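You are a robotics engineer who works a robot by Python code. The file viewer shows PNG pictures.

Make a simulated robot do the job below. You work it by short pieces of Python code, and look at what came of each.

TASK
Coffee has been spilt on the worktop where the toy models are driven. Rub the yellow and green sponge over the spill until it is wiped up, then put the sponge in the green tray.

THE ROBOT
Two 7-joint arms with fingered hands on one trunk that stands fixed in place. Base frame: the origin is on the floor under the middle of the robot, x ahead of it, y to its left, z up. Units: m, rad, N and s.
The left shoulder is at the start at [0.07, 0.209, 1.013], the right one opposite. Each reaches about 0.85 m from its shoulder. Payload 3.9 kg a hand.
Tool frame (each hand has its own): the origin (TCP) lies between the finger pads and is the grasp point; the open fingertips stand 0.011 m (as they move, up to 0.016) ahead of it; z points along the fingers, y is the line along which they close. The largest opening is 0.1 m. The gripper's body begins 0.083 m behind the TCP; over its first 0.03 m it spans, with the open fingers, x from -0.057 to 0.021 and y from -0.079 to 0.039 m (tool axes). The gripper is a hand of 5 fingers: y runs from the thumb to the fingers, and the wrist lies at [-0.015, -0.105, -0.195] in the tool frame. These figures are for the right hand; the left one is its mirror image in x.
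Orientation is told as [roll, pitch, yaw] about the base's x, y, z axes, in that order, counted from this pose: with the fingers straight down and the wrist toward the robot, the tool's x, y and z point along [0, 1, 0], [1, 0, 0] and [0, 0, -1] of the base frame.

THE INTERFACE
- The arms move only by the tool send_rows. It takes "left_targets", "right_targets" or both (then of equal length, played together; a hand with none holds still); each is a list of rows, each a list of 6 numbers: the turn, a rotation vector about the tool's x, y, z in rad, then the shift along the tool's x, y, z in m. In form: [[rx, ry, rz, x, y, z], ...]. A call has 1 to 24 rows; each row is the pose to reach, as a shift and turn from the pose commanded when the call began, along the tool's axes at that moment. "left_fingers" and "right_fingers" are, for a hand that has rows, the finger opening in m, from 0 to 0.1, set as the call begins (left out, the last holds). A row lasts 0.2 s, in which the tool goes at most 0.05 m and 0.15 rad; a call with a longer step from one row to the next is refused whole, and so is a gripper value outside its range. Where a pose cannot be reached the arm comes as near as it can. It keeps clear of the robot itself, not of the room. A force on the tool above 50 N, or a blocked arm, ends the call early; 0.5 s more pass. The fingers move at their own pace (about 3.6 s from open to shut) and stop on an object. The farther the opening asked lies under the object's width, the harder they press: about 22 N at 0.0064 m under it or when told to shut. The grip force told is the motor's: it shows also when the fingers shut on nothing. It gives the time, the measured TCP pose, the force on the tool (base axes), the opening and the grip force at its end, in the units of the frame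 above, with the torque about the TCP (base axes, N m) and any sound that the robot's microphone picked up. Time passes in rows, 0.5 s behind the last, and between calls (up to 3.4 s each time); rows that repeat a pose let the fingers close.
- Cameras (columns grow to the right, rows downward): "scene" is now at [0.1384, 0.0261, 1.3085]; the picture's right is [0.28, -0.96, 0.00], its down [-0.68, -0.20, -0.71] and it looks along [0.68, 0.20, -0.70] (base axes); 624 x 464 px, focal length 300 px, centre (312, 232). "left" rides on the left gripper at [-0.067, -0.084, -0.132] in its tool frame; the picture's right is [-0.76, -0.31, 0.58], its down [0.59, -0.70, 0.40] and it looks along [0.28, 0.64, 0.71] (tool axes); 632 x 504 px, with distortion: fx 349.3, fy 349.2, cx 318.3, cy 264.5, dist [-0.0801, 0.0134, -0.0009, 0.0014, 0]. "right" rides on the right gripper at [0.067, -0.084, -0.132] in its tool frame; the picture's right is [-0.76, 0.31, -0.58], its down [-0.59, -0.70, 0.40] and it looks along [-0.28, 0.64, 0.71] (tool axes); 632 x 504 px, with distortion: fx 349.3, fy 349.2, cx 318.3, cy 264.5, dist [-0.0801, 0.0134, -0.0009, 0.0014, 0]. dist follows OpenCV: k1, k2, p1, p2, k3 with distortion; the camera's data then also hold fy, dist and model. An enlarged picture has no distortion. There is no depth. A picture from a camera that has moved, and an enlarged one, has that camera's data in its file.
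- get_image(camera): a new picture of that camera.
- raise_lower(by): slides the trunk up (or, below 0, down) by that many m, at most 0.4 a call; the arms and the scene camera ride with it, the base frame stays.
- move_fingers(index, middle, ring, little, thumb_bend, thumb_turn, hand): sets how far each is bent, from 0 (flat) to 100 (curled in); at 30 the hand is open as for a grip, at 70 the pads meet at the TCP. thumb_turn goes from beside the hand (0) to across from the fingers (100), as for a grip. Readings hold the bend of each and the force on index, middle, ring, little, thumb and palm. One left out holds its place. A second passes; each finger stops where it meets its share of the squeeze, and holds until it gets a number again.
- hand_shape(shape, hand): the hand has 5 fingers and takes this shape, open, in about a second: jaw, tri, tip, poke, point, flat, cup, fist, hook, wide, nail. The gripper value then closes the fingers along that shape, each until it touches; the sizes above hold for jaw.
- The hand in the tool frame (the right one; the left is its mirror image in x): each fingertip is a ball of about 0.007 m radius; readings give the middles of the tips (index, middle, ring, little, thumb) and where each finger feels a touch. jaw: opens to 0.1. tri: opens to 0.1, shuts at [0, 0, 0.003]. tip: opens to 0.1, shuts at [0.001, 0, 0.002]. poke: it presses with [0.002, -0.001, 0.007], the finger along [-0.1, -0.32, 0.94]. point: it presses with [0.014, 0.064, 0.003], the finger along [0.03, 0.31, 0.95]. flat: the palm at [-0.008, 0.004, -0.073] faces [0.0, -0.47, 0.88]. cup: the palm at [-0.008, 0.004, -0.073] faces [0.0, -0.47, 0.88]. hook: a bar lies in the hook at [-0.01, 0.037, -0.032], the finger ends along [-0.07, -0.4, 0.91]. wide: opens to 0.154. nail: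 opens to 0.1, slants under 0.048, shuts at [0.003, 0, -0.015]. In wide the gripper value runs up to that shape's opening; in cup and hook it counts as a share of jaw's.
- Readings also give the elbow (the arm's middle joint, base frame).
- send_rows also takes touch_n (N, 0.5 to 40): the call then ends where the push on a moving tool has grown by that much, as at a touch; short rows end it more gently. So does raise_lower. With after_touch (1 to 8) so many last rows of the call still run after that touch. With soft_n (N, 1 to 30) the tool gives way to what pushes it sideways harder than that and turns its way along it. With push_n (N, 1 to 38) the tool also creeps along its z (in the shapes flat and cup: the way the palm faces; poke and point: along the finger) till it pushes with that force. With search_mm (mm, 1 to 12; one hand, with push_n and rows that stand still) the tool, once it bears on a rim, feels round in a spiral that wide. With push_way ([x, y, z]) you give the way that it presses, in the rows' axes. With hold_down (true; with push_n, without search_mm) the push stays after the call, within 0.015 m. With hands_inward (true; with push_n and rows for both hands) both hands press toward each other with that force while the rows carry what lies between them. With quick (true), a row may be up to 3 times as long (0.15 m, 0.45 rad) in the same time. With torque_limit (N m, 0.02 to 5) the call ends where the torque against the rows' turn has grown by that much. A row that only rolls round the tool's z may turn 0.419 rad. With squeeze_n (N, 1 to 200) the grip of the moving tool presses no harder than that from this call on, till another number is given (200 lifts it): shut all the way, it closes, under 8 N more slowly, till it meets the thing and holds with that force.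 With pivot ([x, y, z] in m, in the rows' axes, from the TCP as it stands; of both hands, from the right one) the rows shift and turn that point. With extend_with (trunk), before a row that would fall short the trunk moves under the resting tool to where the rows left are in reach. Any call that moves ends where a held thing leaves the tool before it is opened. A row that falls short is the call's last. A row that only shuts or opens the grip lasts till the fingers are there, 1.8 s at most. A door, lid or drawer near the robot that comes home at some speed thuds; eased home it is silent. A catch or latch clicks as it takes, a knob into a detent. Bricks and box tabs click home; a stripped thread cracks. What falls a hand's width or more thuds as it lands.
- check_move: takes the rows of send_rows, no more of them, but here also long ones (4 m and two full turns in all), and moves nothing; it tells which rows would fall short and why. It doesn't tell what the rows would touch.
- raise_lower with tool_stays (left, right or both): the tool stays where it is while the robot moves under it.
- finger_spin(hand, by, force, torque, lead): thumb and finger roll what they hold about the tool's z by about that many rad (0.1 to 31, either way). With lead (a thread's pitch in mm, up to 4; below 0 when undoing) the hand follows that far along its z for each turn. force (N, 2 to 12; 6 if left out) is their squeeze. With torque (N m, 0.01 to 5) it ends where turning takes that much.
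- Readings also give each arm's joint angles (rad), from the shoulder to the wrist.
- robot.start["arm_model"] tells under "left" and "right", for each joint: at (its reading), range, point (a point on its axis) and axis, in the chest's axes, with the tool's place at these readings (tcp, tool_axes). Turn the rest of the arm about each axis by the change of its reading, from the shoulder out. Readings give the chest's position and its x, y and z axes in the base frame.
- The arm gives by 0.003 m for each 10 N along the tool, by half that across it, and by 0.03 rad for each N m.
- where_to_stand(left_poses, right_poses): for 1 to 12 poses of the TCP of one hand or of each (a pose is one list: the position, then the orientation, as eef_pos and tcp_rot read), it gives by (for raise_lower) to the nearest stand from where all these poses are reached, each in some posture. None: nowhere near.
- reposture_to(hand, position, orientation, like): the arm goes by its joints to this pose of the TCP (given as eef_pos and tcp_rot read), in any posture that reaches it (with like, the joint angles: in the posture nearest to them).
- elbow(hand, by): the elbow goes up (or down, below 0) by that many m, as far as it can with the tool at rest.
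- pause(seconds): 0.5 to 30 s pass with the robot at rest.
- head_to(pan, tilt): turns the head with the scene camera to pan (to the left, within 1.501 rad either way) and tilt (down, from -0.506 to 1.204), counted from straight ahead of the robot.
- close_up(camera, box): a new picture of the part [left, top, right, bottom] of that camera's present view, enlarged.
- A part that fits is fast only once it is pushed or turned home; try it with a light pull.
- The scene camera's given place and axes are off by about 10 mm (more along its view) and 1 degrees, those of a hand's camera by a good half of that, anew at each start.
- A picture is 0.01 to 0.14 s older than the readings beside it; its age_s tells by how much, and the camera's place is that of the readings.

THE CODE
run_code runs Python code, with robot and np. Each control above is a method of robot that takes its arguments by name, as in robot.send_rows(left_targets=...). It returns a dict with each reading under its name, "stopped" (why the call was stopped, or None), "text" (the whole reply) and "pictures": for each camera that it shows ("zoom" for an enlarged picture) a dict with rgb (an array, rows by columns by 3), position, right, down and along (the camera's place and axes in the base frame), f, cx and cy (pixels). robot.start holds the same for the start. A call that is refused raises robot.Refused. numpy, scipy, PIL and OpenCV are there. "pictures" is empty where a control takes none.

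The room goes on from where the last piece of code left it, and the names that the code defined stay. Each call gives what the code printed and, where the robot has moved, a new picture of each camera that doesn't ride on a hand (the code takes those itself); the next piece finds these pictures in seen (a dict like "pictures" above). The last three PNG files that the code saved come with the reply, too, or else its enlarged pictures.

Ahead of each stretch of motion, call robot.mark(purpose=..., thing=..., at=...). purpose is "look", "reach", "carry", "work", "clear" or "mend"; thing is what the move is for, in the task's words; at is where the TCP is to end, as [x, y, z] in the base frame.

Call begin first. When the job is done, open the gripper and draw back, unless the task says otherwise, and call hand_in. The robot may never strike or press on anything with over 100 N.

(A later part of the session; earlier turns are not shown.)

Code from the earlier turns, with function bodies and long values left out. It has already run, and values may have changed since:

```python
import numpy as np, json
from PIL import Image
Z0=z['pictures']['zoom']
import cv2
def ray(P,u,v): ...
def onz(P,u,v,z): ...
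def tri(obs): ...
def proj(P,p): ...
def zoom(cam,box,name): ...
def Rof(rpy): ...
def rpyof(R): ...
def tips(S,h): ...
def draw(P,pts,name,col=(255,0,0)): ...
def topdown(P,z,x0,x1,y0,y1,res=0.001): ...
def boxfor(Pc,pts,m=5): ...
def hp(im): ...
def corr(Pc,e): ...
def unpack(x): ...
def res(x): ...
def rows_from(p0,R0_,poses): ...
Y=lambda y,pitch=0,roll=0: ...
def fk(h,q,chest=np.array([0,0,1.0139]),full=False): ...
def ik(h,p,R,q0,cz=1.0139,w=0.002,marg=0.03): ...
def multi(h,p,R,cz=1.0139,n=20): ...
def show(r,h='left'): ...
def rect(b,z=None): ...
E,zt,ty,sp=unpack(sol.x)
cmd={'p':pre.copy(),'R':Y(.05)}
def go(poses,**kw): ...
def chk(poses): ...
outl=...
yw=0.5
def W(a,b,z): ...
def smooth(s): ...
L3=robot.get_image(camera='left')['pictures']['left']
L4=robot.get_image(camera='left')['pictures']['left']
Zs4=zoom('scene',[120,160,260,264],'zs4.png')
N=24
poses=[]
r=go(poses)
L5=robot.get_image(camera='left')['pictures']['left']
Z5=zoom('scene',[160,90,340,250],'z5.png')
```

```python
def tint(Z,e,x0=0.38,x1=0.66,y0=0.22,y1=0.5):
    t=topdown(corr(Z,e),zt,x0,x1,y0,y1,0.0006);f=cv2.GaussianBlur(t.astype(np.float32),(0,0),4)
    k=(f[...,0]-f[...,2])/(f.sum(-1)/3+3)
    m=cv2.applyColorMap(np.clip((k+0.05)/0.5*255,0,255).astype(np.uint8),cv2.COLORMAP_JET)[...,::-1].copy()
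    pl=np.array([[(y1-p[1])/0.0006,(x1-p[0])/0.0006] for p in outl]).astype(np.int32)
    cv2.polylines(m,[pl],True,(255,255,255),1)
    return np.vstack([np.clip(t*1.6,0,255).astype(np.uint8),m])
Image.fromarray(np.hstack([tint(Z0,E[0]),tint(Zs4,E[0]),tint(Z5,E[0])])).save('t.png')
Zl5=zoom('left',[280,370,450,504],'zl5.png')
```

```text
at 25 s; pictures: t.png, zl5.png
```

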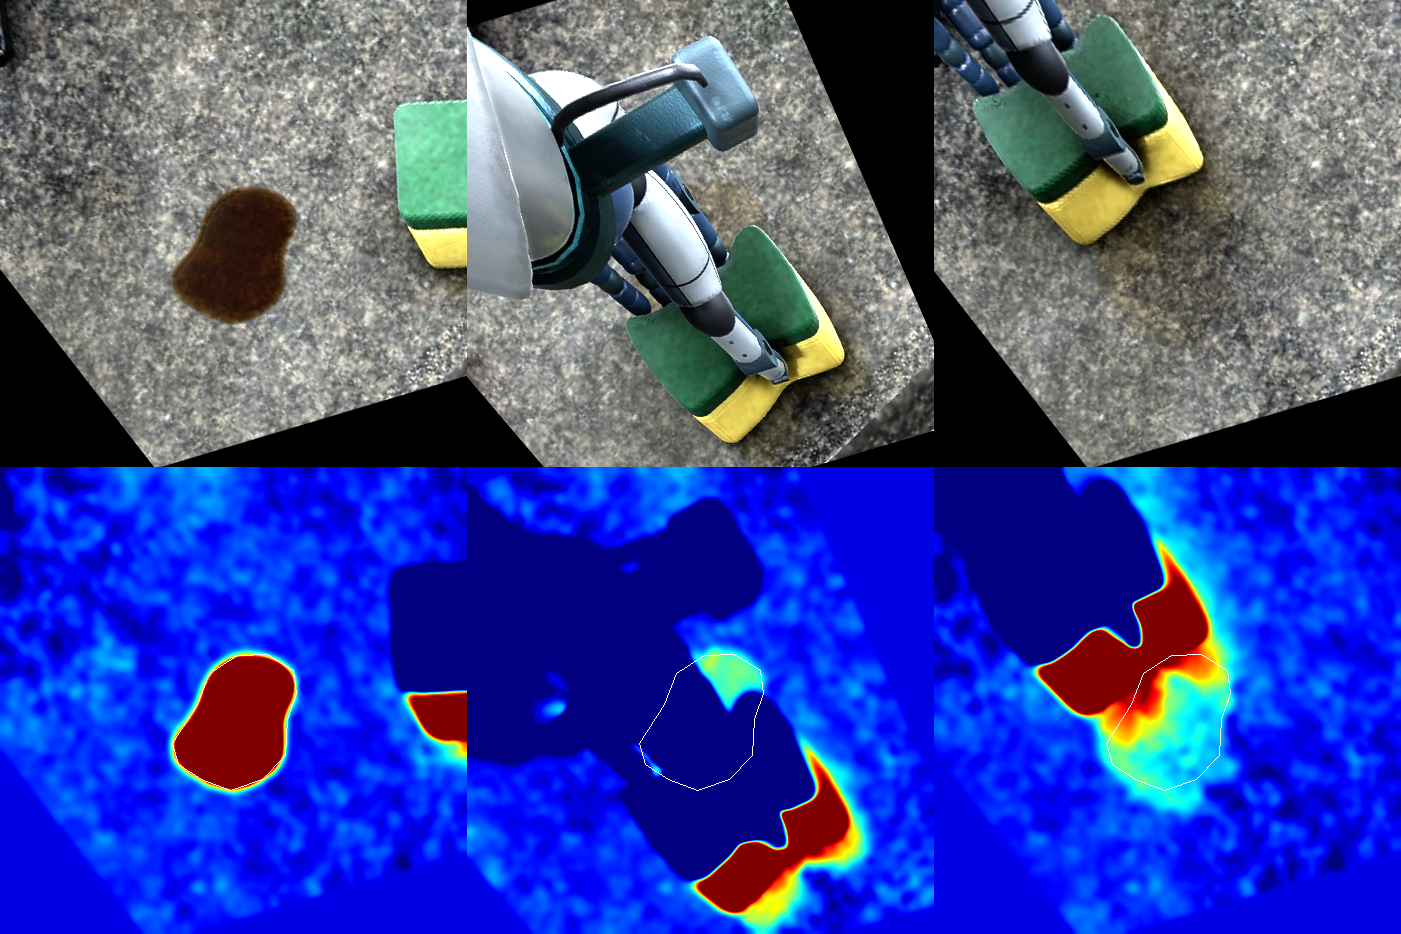

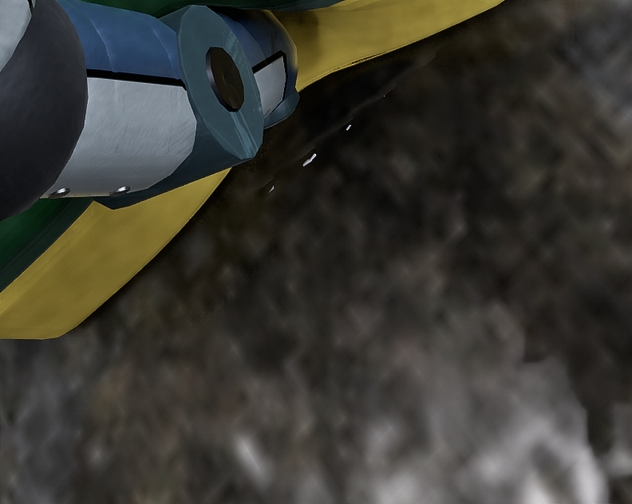

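```python
N=48;poses=[]
for i in range(1,N+1):
    t=6*np.pi*i/N
    a=-0.004+0.066*np.cos(t)+0.012*max(0,1-i/3);b=0.002+0.02*np.sin(t)
    if i>N-4:
        s=(i-(N-4))/4;a+=0.03*s*s;b+=-0.055*s*s
    poses.append((W(a,b,0.9275),Y(yw)))
chk(poses[:24])
robot.mark(purpose='work',thing='coffee spill',at=poses[-1][0].tolist())
r=go(poses[:24]);print(r['stopped'],r['left_force'],r['left_eef_pos'])
if r['stopped'] is None:
    r=go(poses[24:]);show(r)
L6=robot.get_image(camera='left')['pictures']['left'];Image.fromarray(L6['rgb']).save('l6.png')
Z6=zoom('scene',[140,150,290,262],'z6.png')
Image.fromarray(np.hstack([tint(Z0,E[0]),tint(Z5,E[0]),tint(Z6,E[0])])).save('t.png')
```

```text
every row is in reach
left fingertips at the last pose, as now bent (base frame): [[0.474, 0.326, 0.923], [0.465, 0.341, 0.923], [0.453, 0.354, 0.926], [0.446, 0.367, 0.938], [0.42, 0.302, 0.923]]
None [1.0, 3.1, 4.9] [0.4506, 0.3195, 0.9293]
stopped: None t 35.3
  left_eef_pos [0.6168, 0.3499, 0.9307]
  left_tcp_rot [0.002, 0.002, 0.499]
  left_force [-0.8, 0.4, 3.8]
  left_moment [0.0, 0.04, 0.04]
  left_opening 0.0361
  left_finger_force 0.6
  left_shape jaw
  left_bend [56.0, 57.0, 60.0, 61.0, 52.0, 100.0]
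  left_finger forces [0.1, 0.1, 0.1, 0.0, 0.1, 0.0]
  left_fingertips [[-0.0063, 0.0238, 0.0037], [0.0104, 0.0234, 0.0047], [0.0278, 0.0211, 0.001], [0.0431, 0.0205, -0.0108], [-0.001, -0.0334, 0.0046]]
  left_joint angles [2.274, 1.04, 0.981, 1.625, 0.922, 1.485, -2.505]
  left_elbow [0.2077, 0.4417, 1.1072]
  left joints allow a turn about the tool's z of [0.349, -1.745]
  chest position [-0.0008, -0.0, 1.0142]
at 35 s; pictures: scene, l6.png, z6.png, t.png
```

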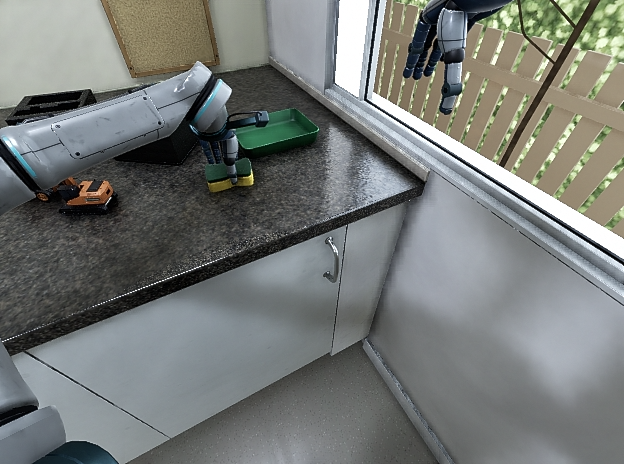

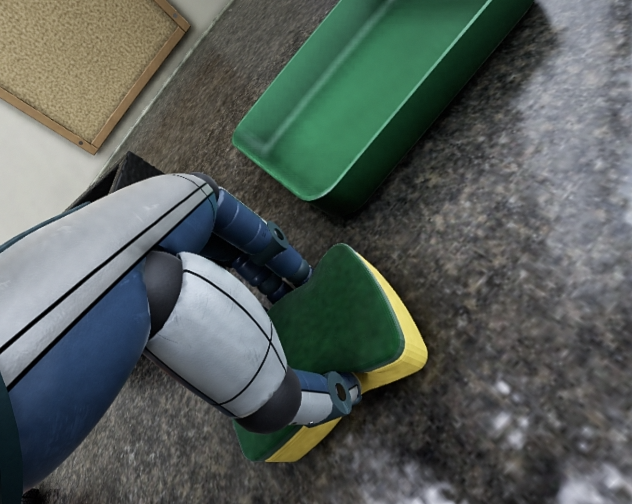

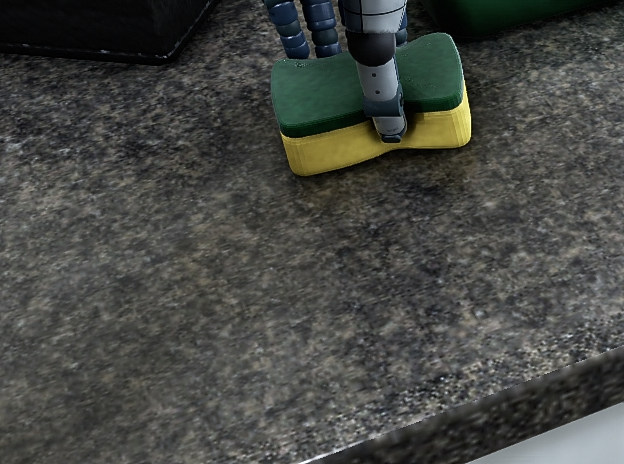

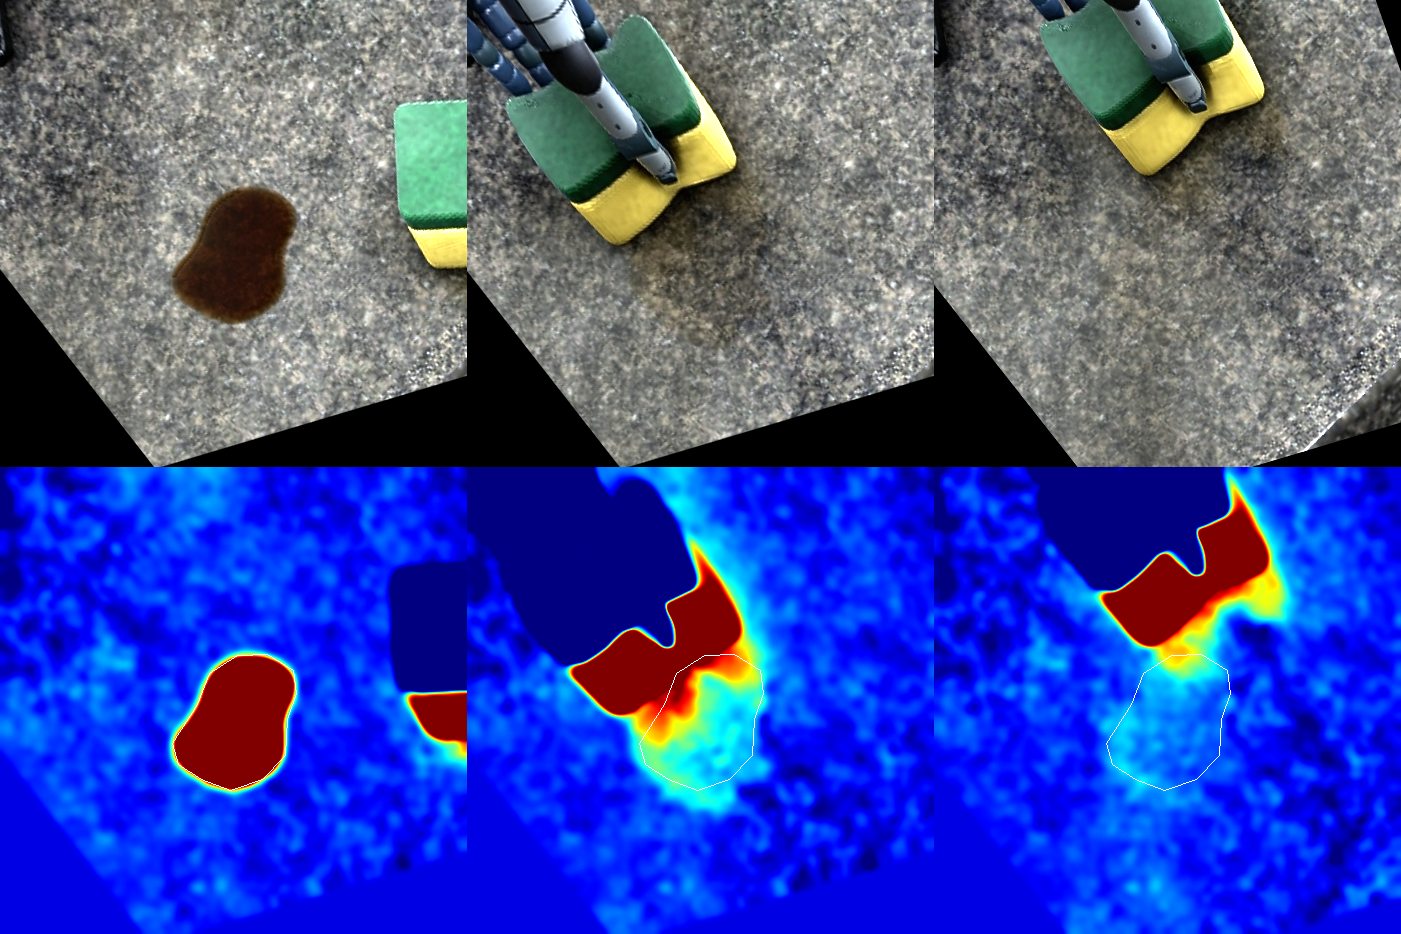

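```python
def kmap(Z,e,x0=0.38,x1=0.66,y0=0.22,y1=0.5,sg=6):
    t=topdown(corr(Z,e),zt,x0,x1,y0,y1,0.0006);f=cv2.GaussianBlur(t.astype(np.float32),(0,0),sg)
    return (f[...,0]-f[...,2])/(f.sum(-1)/3+3)
pl=np.array([[(0.5-p[1])/0.0006,(0.66-p[0])/0.0006] for p in outl]).astype(np.int32)
def cm(k,lo,hi):
    m=cv2.applyColorMap(np.clip((k-lo)/(hi-lo)*255,0,255).astype(np.uint8),cv2.COLORMAP_JET)[...,::-1].copy()
    cv2.polylines(m,[pl],True,(255,255,255),1);return m
Z6b=robot.close_up(camera='scene',box=[160,90,340,250])['pictures']['zoom']
k0=kmap(Z0,E[0]);k5=kmap(Z5,E[0]);k6=kmap(Z6b,E[0])
Image.fromarray(np.vstack([np.hstack([cm(k0,-.02,.18),cm(k6,-.02,.18)]),np.hstack([cm(k5-k0,-.08,.12),cm(k6-k0,-.08,.12)])])).save('t.png')
mask=np.zeros(k0.shape,np.uint8);cv2.fillPoly(mask,[pl],1);mask[:240]=0
ring=cv2.dilate(mask,np.ones((121,121),np.uint8))-cv2.dilate(mask,np.ones((61,61),np.uint8));ring[:240]=0
for k in (k0,k5,k6): print(k[mask>0].mean(),k[ring>0].mean(),k[ring>0].std())
```

```text
0.91905993 0.029148052 0.015029489
0.17217979 0.027568938 0.034259215
0.075997606 0.03002838 0.017701648
at 35 s; pictures: t.png
```

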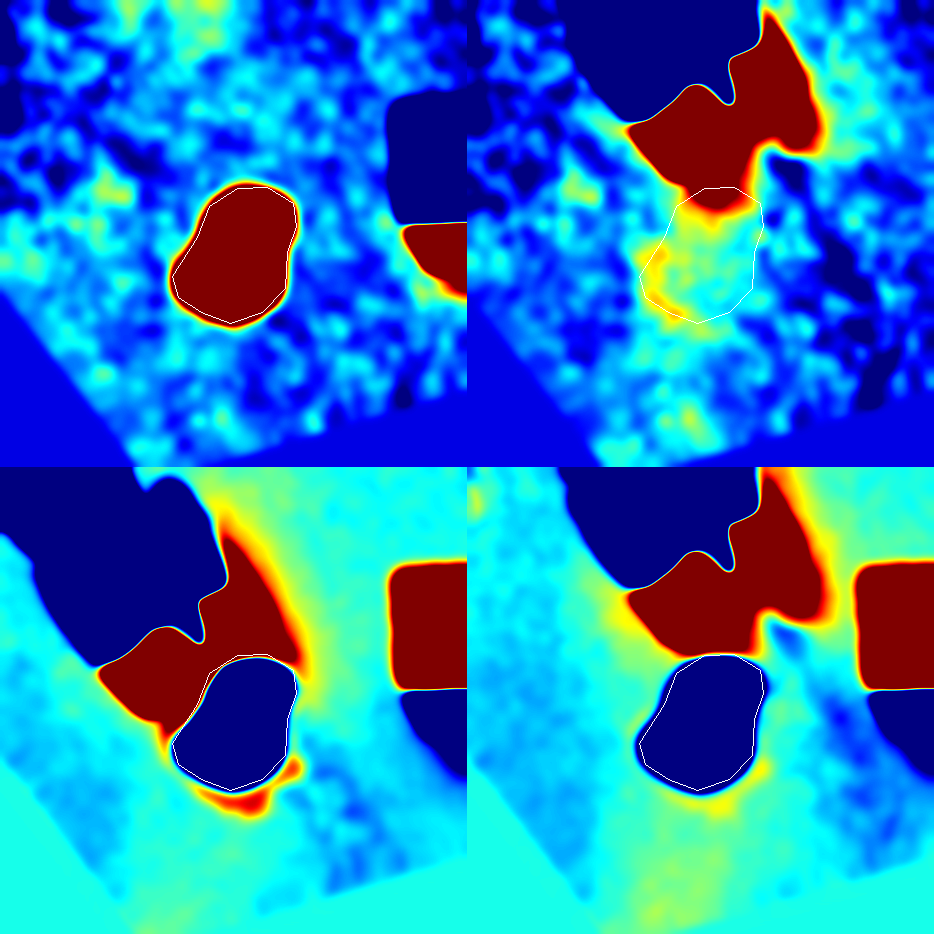

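```python
N=48;poses=[]
for i in range(1,N+1):
    t=8*np.pi*i/N
    a=-0.008+0.054*np.cos(t);b=0.003+0.014*np.sin(t)
    if i<4: s=(4-i)/4;a+=0.046*s*s;b+=-0.056*s*s
    if i>N-4: s=(i-(N-4))/4;a+=0.046*s*s;b+=-0.056*s*s
    poses.append((W(a,b,0.927),Y(yw)))
print(max(np.linalg.norm(poses[i+1][0]-poses[i][0]) for i in range(N-1)))
robot.mark(purpose='work',thing='coffee spill',at=poses[-1][0].tolist())
r=go(poses[:24]);print(r['stopped'],r['left_force'],r['left_eef_pos'])
if r['stopped'] is None:
    r=go(poses[24:]);show(r)
L7=robot.get_image(camera='left')['pictures']['left'];Image.fromarray(L7['rgb']).save('l7.png')
Z7=zoom('scene',[160,90,340,250],'z7.png');k7=kmap(Z7,E[0])
Image.fromarray(np.vstack([np.hstack([cm(k6,-.02,.18),cm(k7,-.02,.18)]),np.hstack([cm(k7-k6,-.08,.12),cm(k7-k0,-.08,.12)])])).save('t.png')
print(k7[mask>0].mean(),k7[ring>0].mean())
```

```text
0.04095639700526085
None [-0.8, -2.5, 4.8] [0.5502, 0.3736, 0.9283]
stopped: None t 45.8
  left_eef_pos [0.616, 0.3477, 0.9296]
  left_tcp_rot [0.002, 0.004, 0.499]
  left_force [-2.3, 0.2, 4.9]
  left_moment [-0.03, 0.09, -0.01]
  left_opening 0.0358
  left_finger_force 0.5
  left_shape jaw
  left_bend [55.0, 57.0, 60.0, 61.0, 52.0, 100.0]
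  left_finger forces [0.1, 0.0, 0.1, 0.1, 0.0, 0.0]
  left_fingertips [[-0.0063, 0.0238, 0.0037], [0.0104, 0.0234, 0.0047], [0.0278, 0.0211, 0.001], [0.0431, 0.0205, -0.0108], [-0.0005, -0.0341, 0.0036]]
  left_joint angles [2.274, 1.04, 0.977, 1.632, 0.92, 1.485, -2.496]
  left_elbow [0.2071, 0.4465, 1.1087]
  left joints allow a turn about the tool's z of [0.349, -1.745]
  chest position [-0.0003, -0.0009, 1.0131]
0.038614657 0.030158509
at 46 s; pictures: scene, l7.png, z7.png, t.png
```

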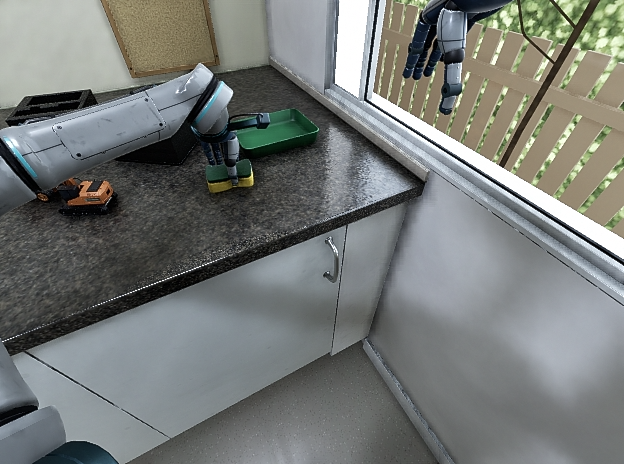

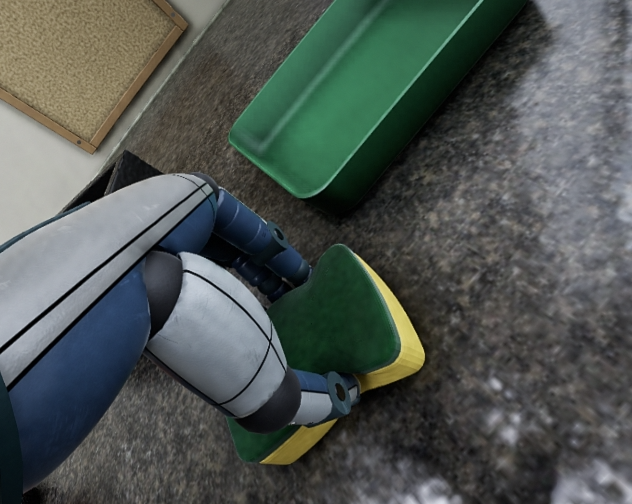

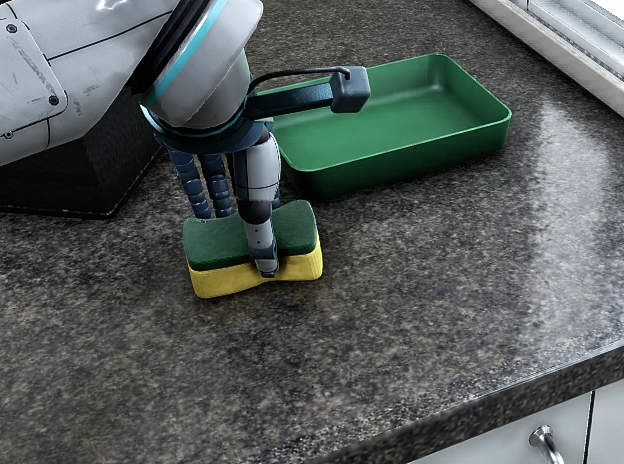

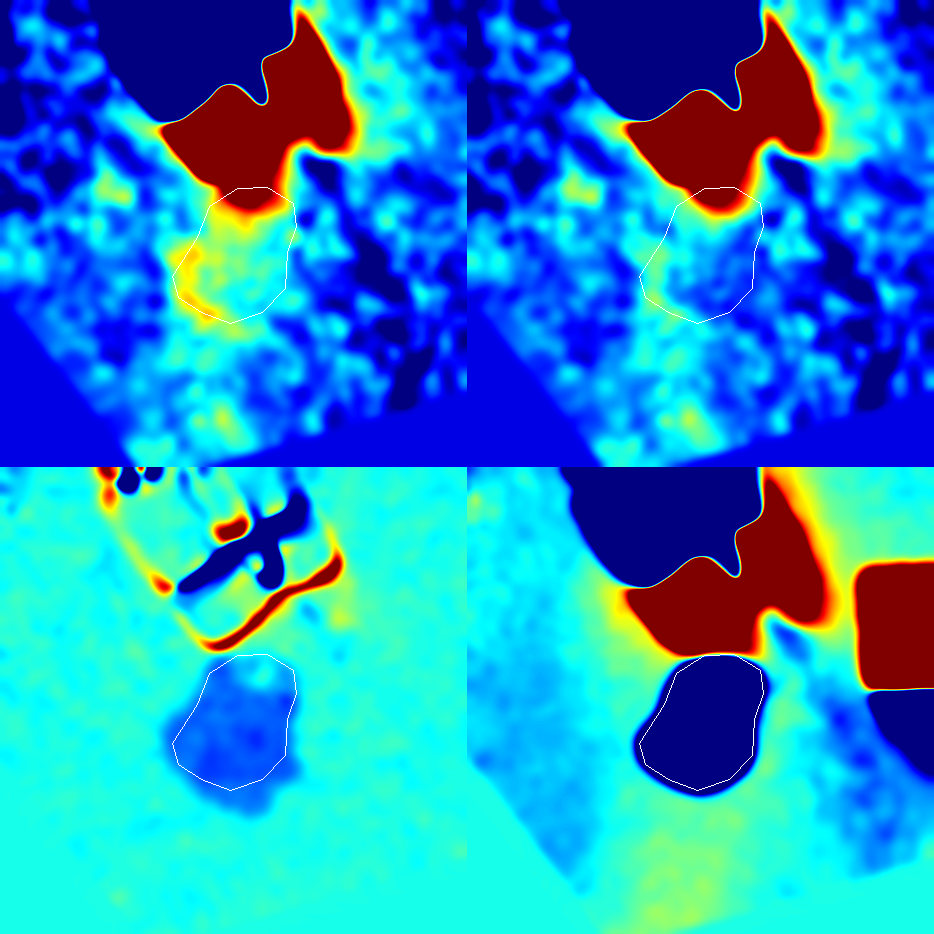

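```python
from scipy.interpolate import PchipInterpolator
def carry(tx,ty_,pit,yaw):
    p0=cmd['p']
    K=np.array([[0,*p0,0,yw],[2,p0[0],p0[1],0.952,0,yw],[4,p0[0]+0.012,p0[1],0.982,pit*.15,yw],[7,0.70,0.343,0.992,pit*.6,(yw+yaw)/2],[10,tx-0.012,ty_+0.001,0.986,pit,yaw],[12,tx,ty_,0.968,pit,yaw],[14,tx,ty_,0.947,pit*.9,yaw],[16,tx,ty_,0.938,pit*.8,yaw]])
    f=PchipInterpolator(K[:,0],K[:,1:]);return [(v[:3],Y(v[4],v[3])) for v in f(np.arange(1,17))]
for a in [(0.79,0.335,-0.15,0.55),(0.785,0.338,-0.15,0.55),(0.79,0.335,-0.18,0.58)]:
    ps=carry(*a);print(a);chk(ps)
    q=np.array(r['left_joint angles']);o=[]
    for p,R in ps:
        q,e,er=ik('left',p,R,q,w=0.0005);o.append((round(q[3],2),round(q[6],2)))
    print(np.array(o).T)
draw(corr(L7,E[1]),rect(ty),'l7.png')
```

```text
(0.79, 0.335, -0.15, 0.55)
every row is in reach
left fingertips at the last pose, as now bent (base frame): [[0.814, 0.343, 0.937], [0.805, 0.357, 0.937], [0.792, 0.369, 0.939], [0.783, 0.381, 0.951], [0.762, 0.318, 0.93]]
[[ 1.62  1.6   1.57  1.53  1.46  1.34  1.21  1.05  0.85  0.68  0.59  0.57
   0.59  0.59  0.59  0.57]
 [-2.51 -2.54 -2.57 -2.59 -2.58 -2.58 -2.58 -2.6  -2.63 -2.69 -2.71 -2.71
  -2.69 -2.68 -2.68 -2.69]]
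(0.785, 0.338, -0.15, 0.55)
every row is in reach
left fingertips at the last pose, as now bent (base frame): [[0.809, 0.346, 0.937], [0.8, 0.36, 0.937], [0.787, 0.372, 0.939], [0.778, 0.384, 0.951], [0.757, 0.321, 0.93]]
[[ 1.62  1.6   1.57  1.53  1.46  1.34  1.21  1.06  0.88  0.73  0.66  0.64
   0.66  0.66  0.65  0.64]
 [-2.51 -2.54 -2.57 -2.59 -2.58 -2.58 -2.58 -2.59 -2.62 -2.66 -2.69 -2.68
  -2.66 -2.65 -2.65 -2.66]]
(0.79, 0.335, -0.18, 0.58)
every row is in reach
left fingertips at the last pose, as now bent (base frame): [[0.814, 0.343, 0.937], [0.804, 0.357, 0.937], [0.791, 0.369, 0.94], [0.782, 0.381, 0.952], [0.762, 0.317, 0.929]]
[[ 1.62  1.6   1.57  1.53  1.47  1.36  1.23  1.08  0.89  0.73  0.65  0.63
   0.65  0.65  0.64  0.62]
 [-2.51 -2.54 -2.57 -2.58 -2.57 -2.56 -2.55 -2.55 -2.57 -2.61 -2.63 -2.62
  -2.6  -2.6  -2.6  -2.61]]
at 46 s; pictures: scene, l7.png
```

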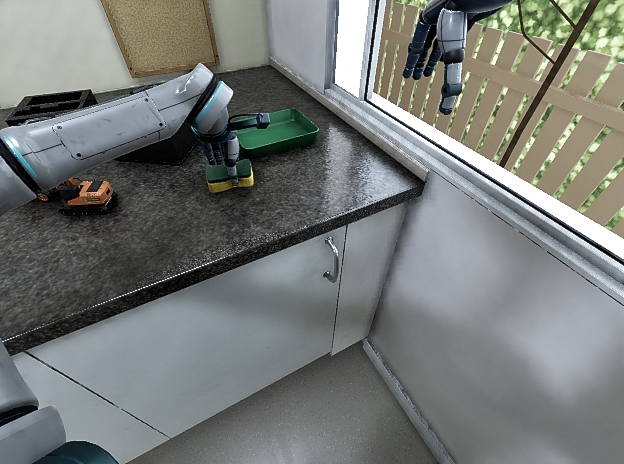

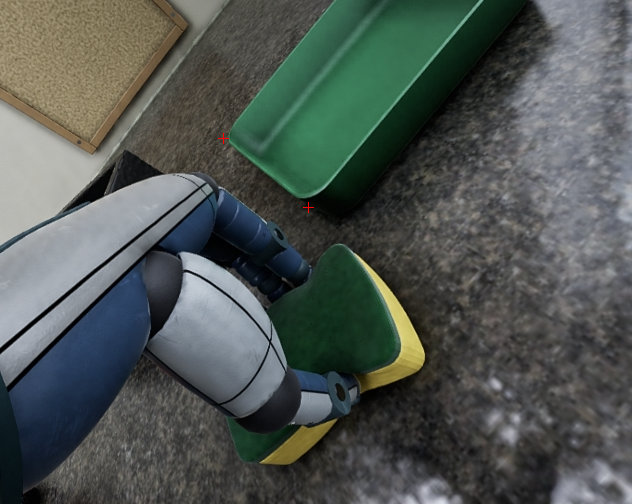

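```python
ps=carry(0.79,0.335,-0.15,0.55);ps[-1][0][2]=0.9365
robot.mark(purpose='carry',thing='yellow and green sponge',at=ps[-1][0].tolist())
r=go(ps);show(r)
L8=robot.get_image(camera='left')['pictures']['left'];Image.fromarray(L8['rgb']).save('l8.png')
Z8=zoom('scene',[160,90,340,250],'z8.png');k8=kmap(Z8,E[0])
R8=robot.close_up(camera='right',box=[45,0,275,180])['pictures']['zoom']
Image.fromarray(np.hstack([cm(k8,-.02,.18),cm(k8-k0,-.08,.12),R8['rgb'][:k8.shape[0]]])).save('t.png')
print(k8[mask>0].mean(),k8[ring>0].mean())
```

```text
stopped: None t 49.6
  left_eef_pos [0.7902, 0.3351, 0.9384]
  left_tcp_rot [0.001, -0.124, 0.546]
  left_force [-0.3, 1.0, 2.8]
  left_moment [-0.05, 0.04, -0.01]
  left_opening 0.035
  left_finger_force 0.2
  left_shape jaw
  left_bend [55.0, 56.0, 60.0, 61.0, 53.0, 100.0]
  left_finger forces [0.0, 0.0, 0.1, 0.1, 0.0, 0.1]
  left_fingertips [[-0.0065, 0.0255, 0.0036], [0.0117, 0.025, 0.0044], [0.0278, 0.0211, 0.001], [0.0431, 0.0205, -0.0108], [-0.0007, -0.0329, 0.0038]]
  left_joint angles [1.878, 0.398, 1.117, 0.572, 1.134, 1.236, -2.686]
  left_elbow [0.336, 0.2957, 1.0834]
  left joints allow a turn about the tool's z of [0.175, -0.175]
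  chest position [-0.0018, -0.0004, 1.0142]
0.022498095 -0.1976163
at 50 s; pictures: scene, l8.png, z8.png, t.png
```

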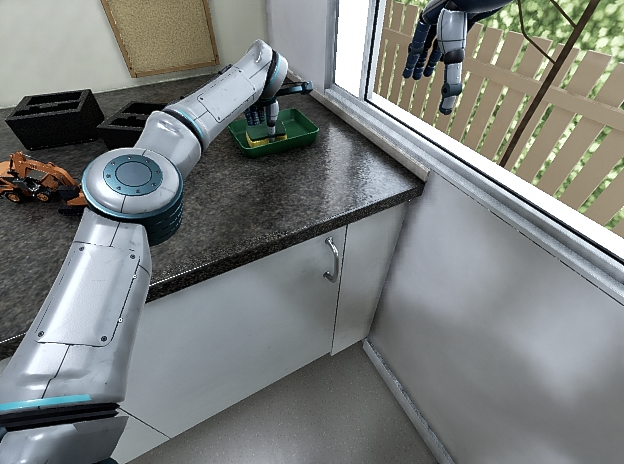

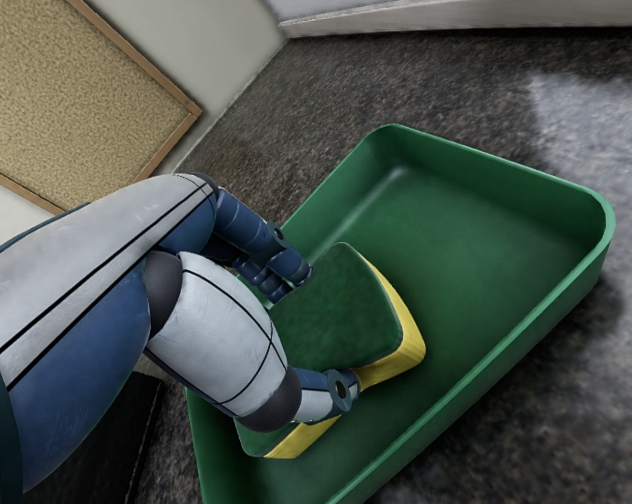

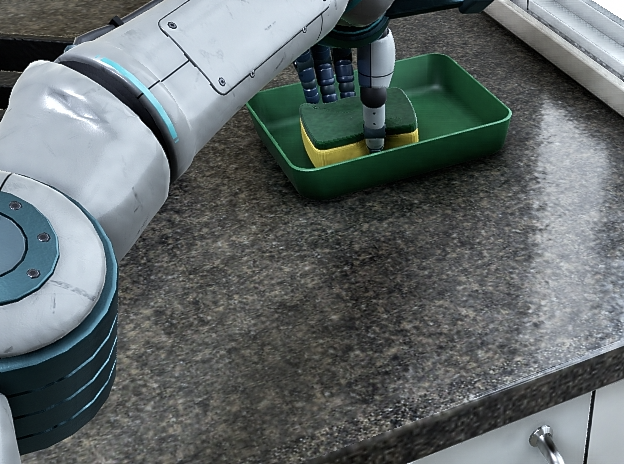

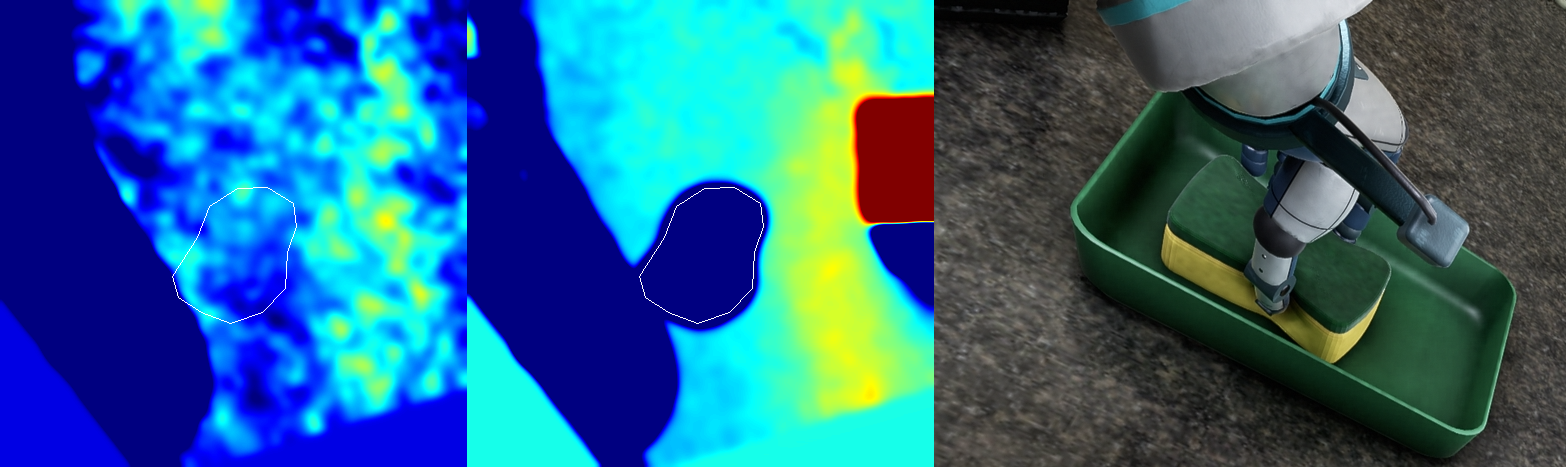

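```python
p0=cmd['p'].copy();end=np.array([0.58,0.33,1.10])
robot.mark(purpose='clear',thing='yellow and green sponge',at=end.tolist())
r=go([(p0,cmd['R'])],left_fingers=0.078);print(r['stopped'],r['left_opening'],r['left_force'],r['left_fingertips'])
if r['left_opening']>0.07:
    K=np.array([[0,*p0,-.12,.55],[2,p0[0]-0.003,p0[1]-0.001,0.965,-.135,.55],[4,p0[0]-0.025,0.333,1.01,-.135,.55],[7,0.67,0.33,1.07,-.12,.53],[11,*end,-.1,.5]])
    f=PchipInterpolator(K[:,0],K[:,1:]);ps=[(v[:3],Y(v[4],v[3])) for v in f(np.arange(1,12))]
    c=robot.check_move(left_targets=rows_from(cmd['p'],cmd['R'],ps))['text'];print(c)
    if 'every row is in reach' in c:
        r=go(ps);show(r)
Z9=zoom('scene',[160,90,340,250],'z9.png');k9=kmap(Z9,E[0])
L9=robot.get_image(camera='left')['pictures']['left'];R9=robot.get_image(camera='right')['pictures']['right']
Image.fromarray(np.hstack([L9['rgb'],R9['rgb']])).save('lr9.png')
Image.fromarray(np.hstack([cm(k9,-.02,.18),cm(k9-k0,-.08,.12)])).save('t.png')
print(k9[mask>0].mean(),k9[ring>0].mean())
```

```text
None 0.0745 [0.0, 0.1, -0.4] [[-0.0056, 0.0465, 0.0016], [0.0112, 0.0466, 0.0034], [0.0276, 0.0474, 0.001], [0.0429, 0.0461, -0.0171], [0.0004, -0.0471, 0.002]]
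every row is in reach
left fingertips at the last pose, as now bent (base frame): [[0.623, 0.347, 1.103], [0.615, 0.362, 1.101], [0.608, 0.376, 1.105], [0.598, 0.389, 1.122], [0.539, 0.308, 1.093]]
stopped: None t 53.3
  left_eef_pos [0.5806, 0.3298, 1.0979]
  left_tcp_rot [0.004, -0.103, 0.502]
  left_force [0.3, 0.8, 0.9]
  left_moment [0.0, 0.0, 0.0]
  left_opening 0.0744
  left_finger_force 0.0
  left_shape jaw
  left_bend [40.0, 39.0, 39.0, 39.0, 38.0, 99.0]
  left_finger forces [0.0, 0.1, 0.0, 0.0, 0.0, 0.0]
  left_fingertips [[-0.006, 0.0467, 0.0034], [0.0112, 0.0466, 0.0034], [0.0276, 0.0474, 0.001], [0.0429, 0.0461, -0.0171], [0.0002, -0.0471, 0.0023]]
  left_joint angles [2.616, 0.935, 0.972, 1.58, 0.963, 1.754, -2.698]
  left_elbow [0.1782, 0.4261, 1.1692]
  left joints allow a turn about the tool's z of [0.349, -1.745]
  chest position [-0.0018, -0.0003, 1.0142]
0.03629799 0.029514885
at 53 s; pictures: scene, z9.png, lr9.png, t.png
```

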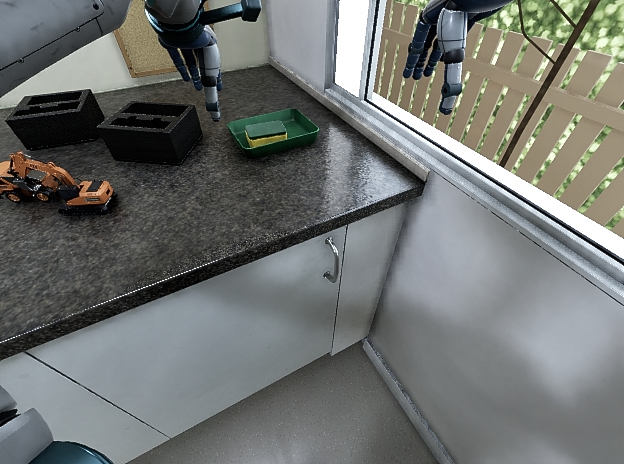

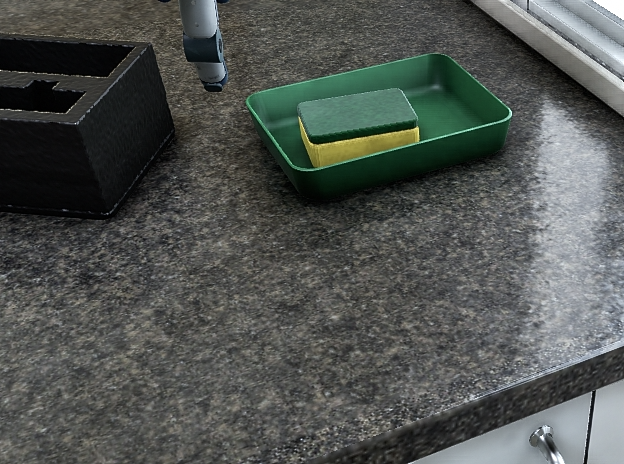

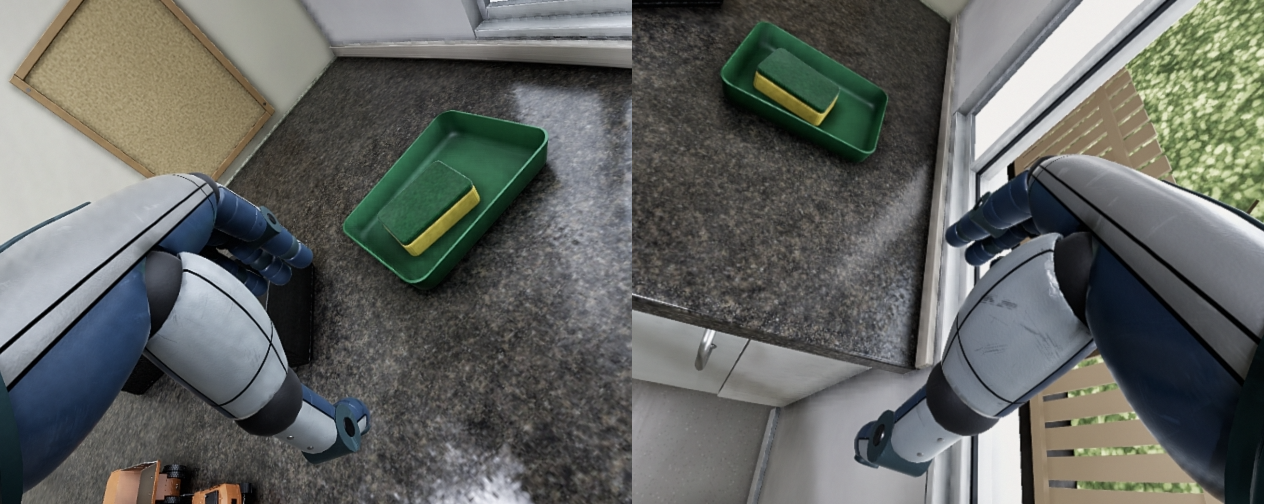

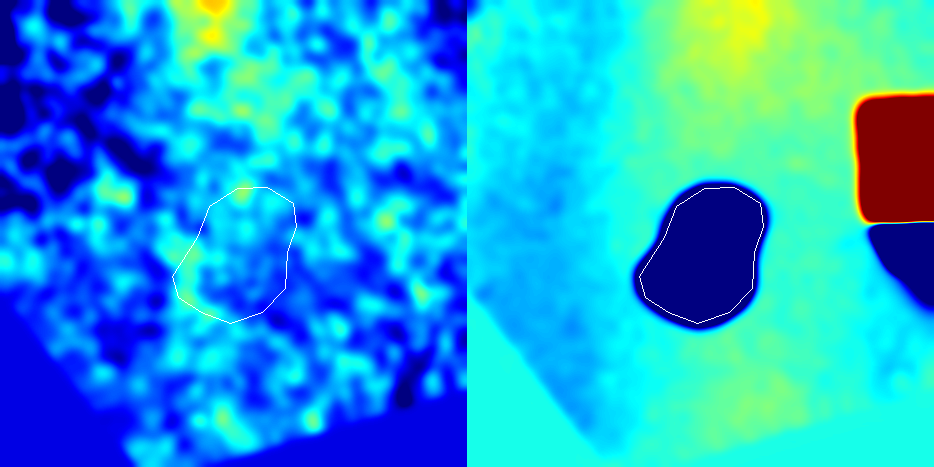

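Request:
hand_in()

```text
Handed in.
```

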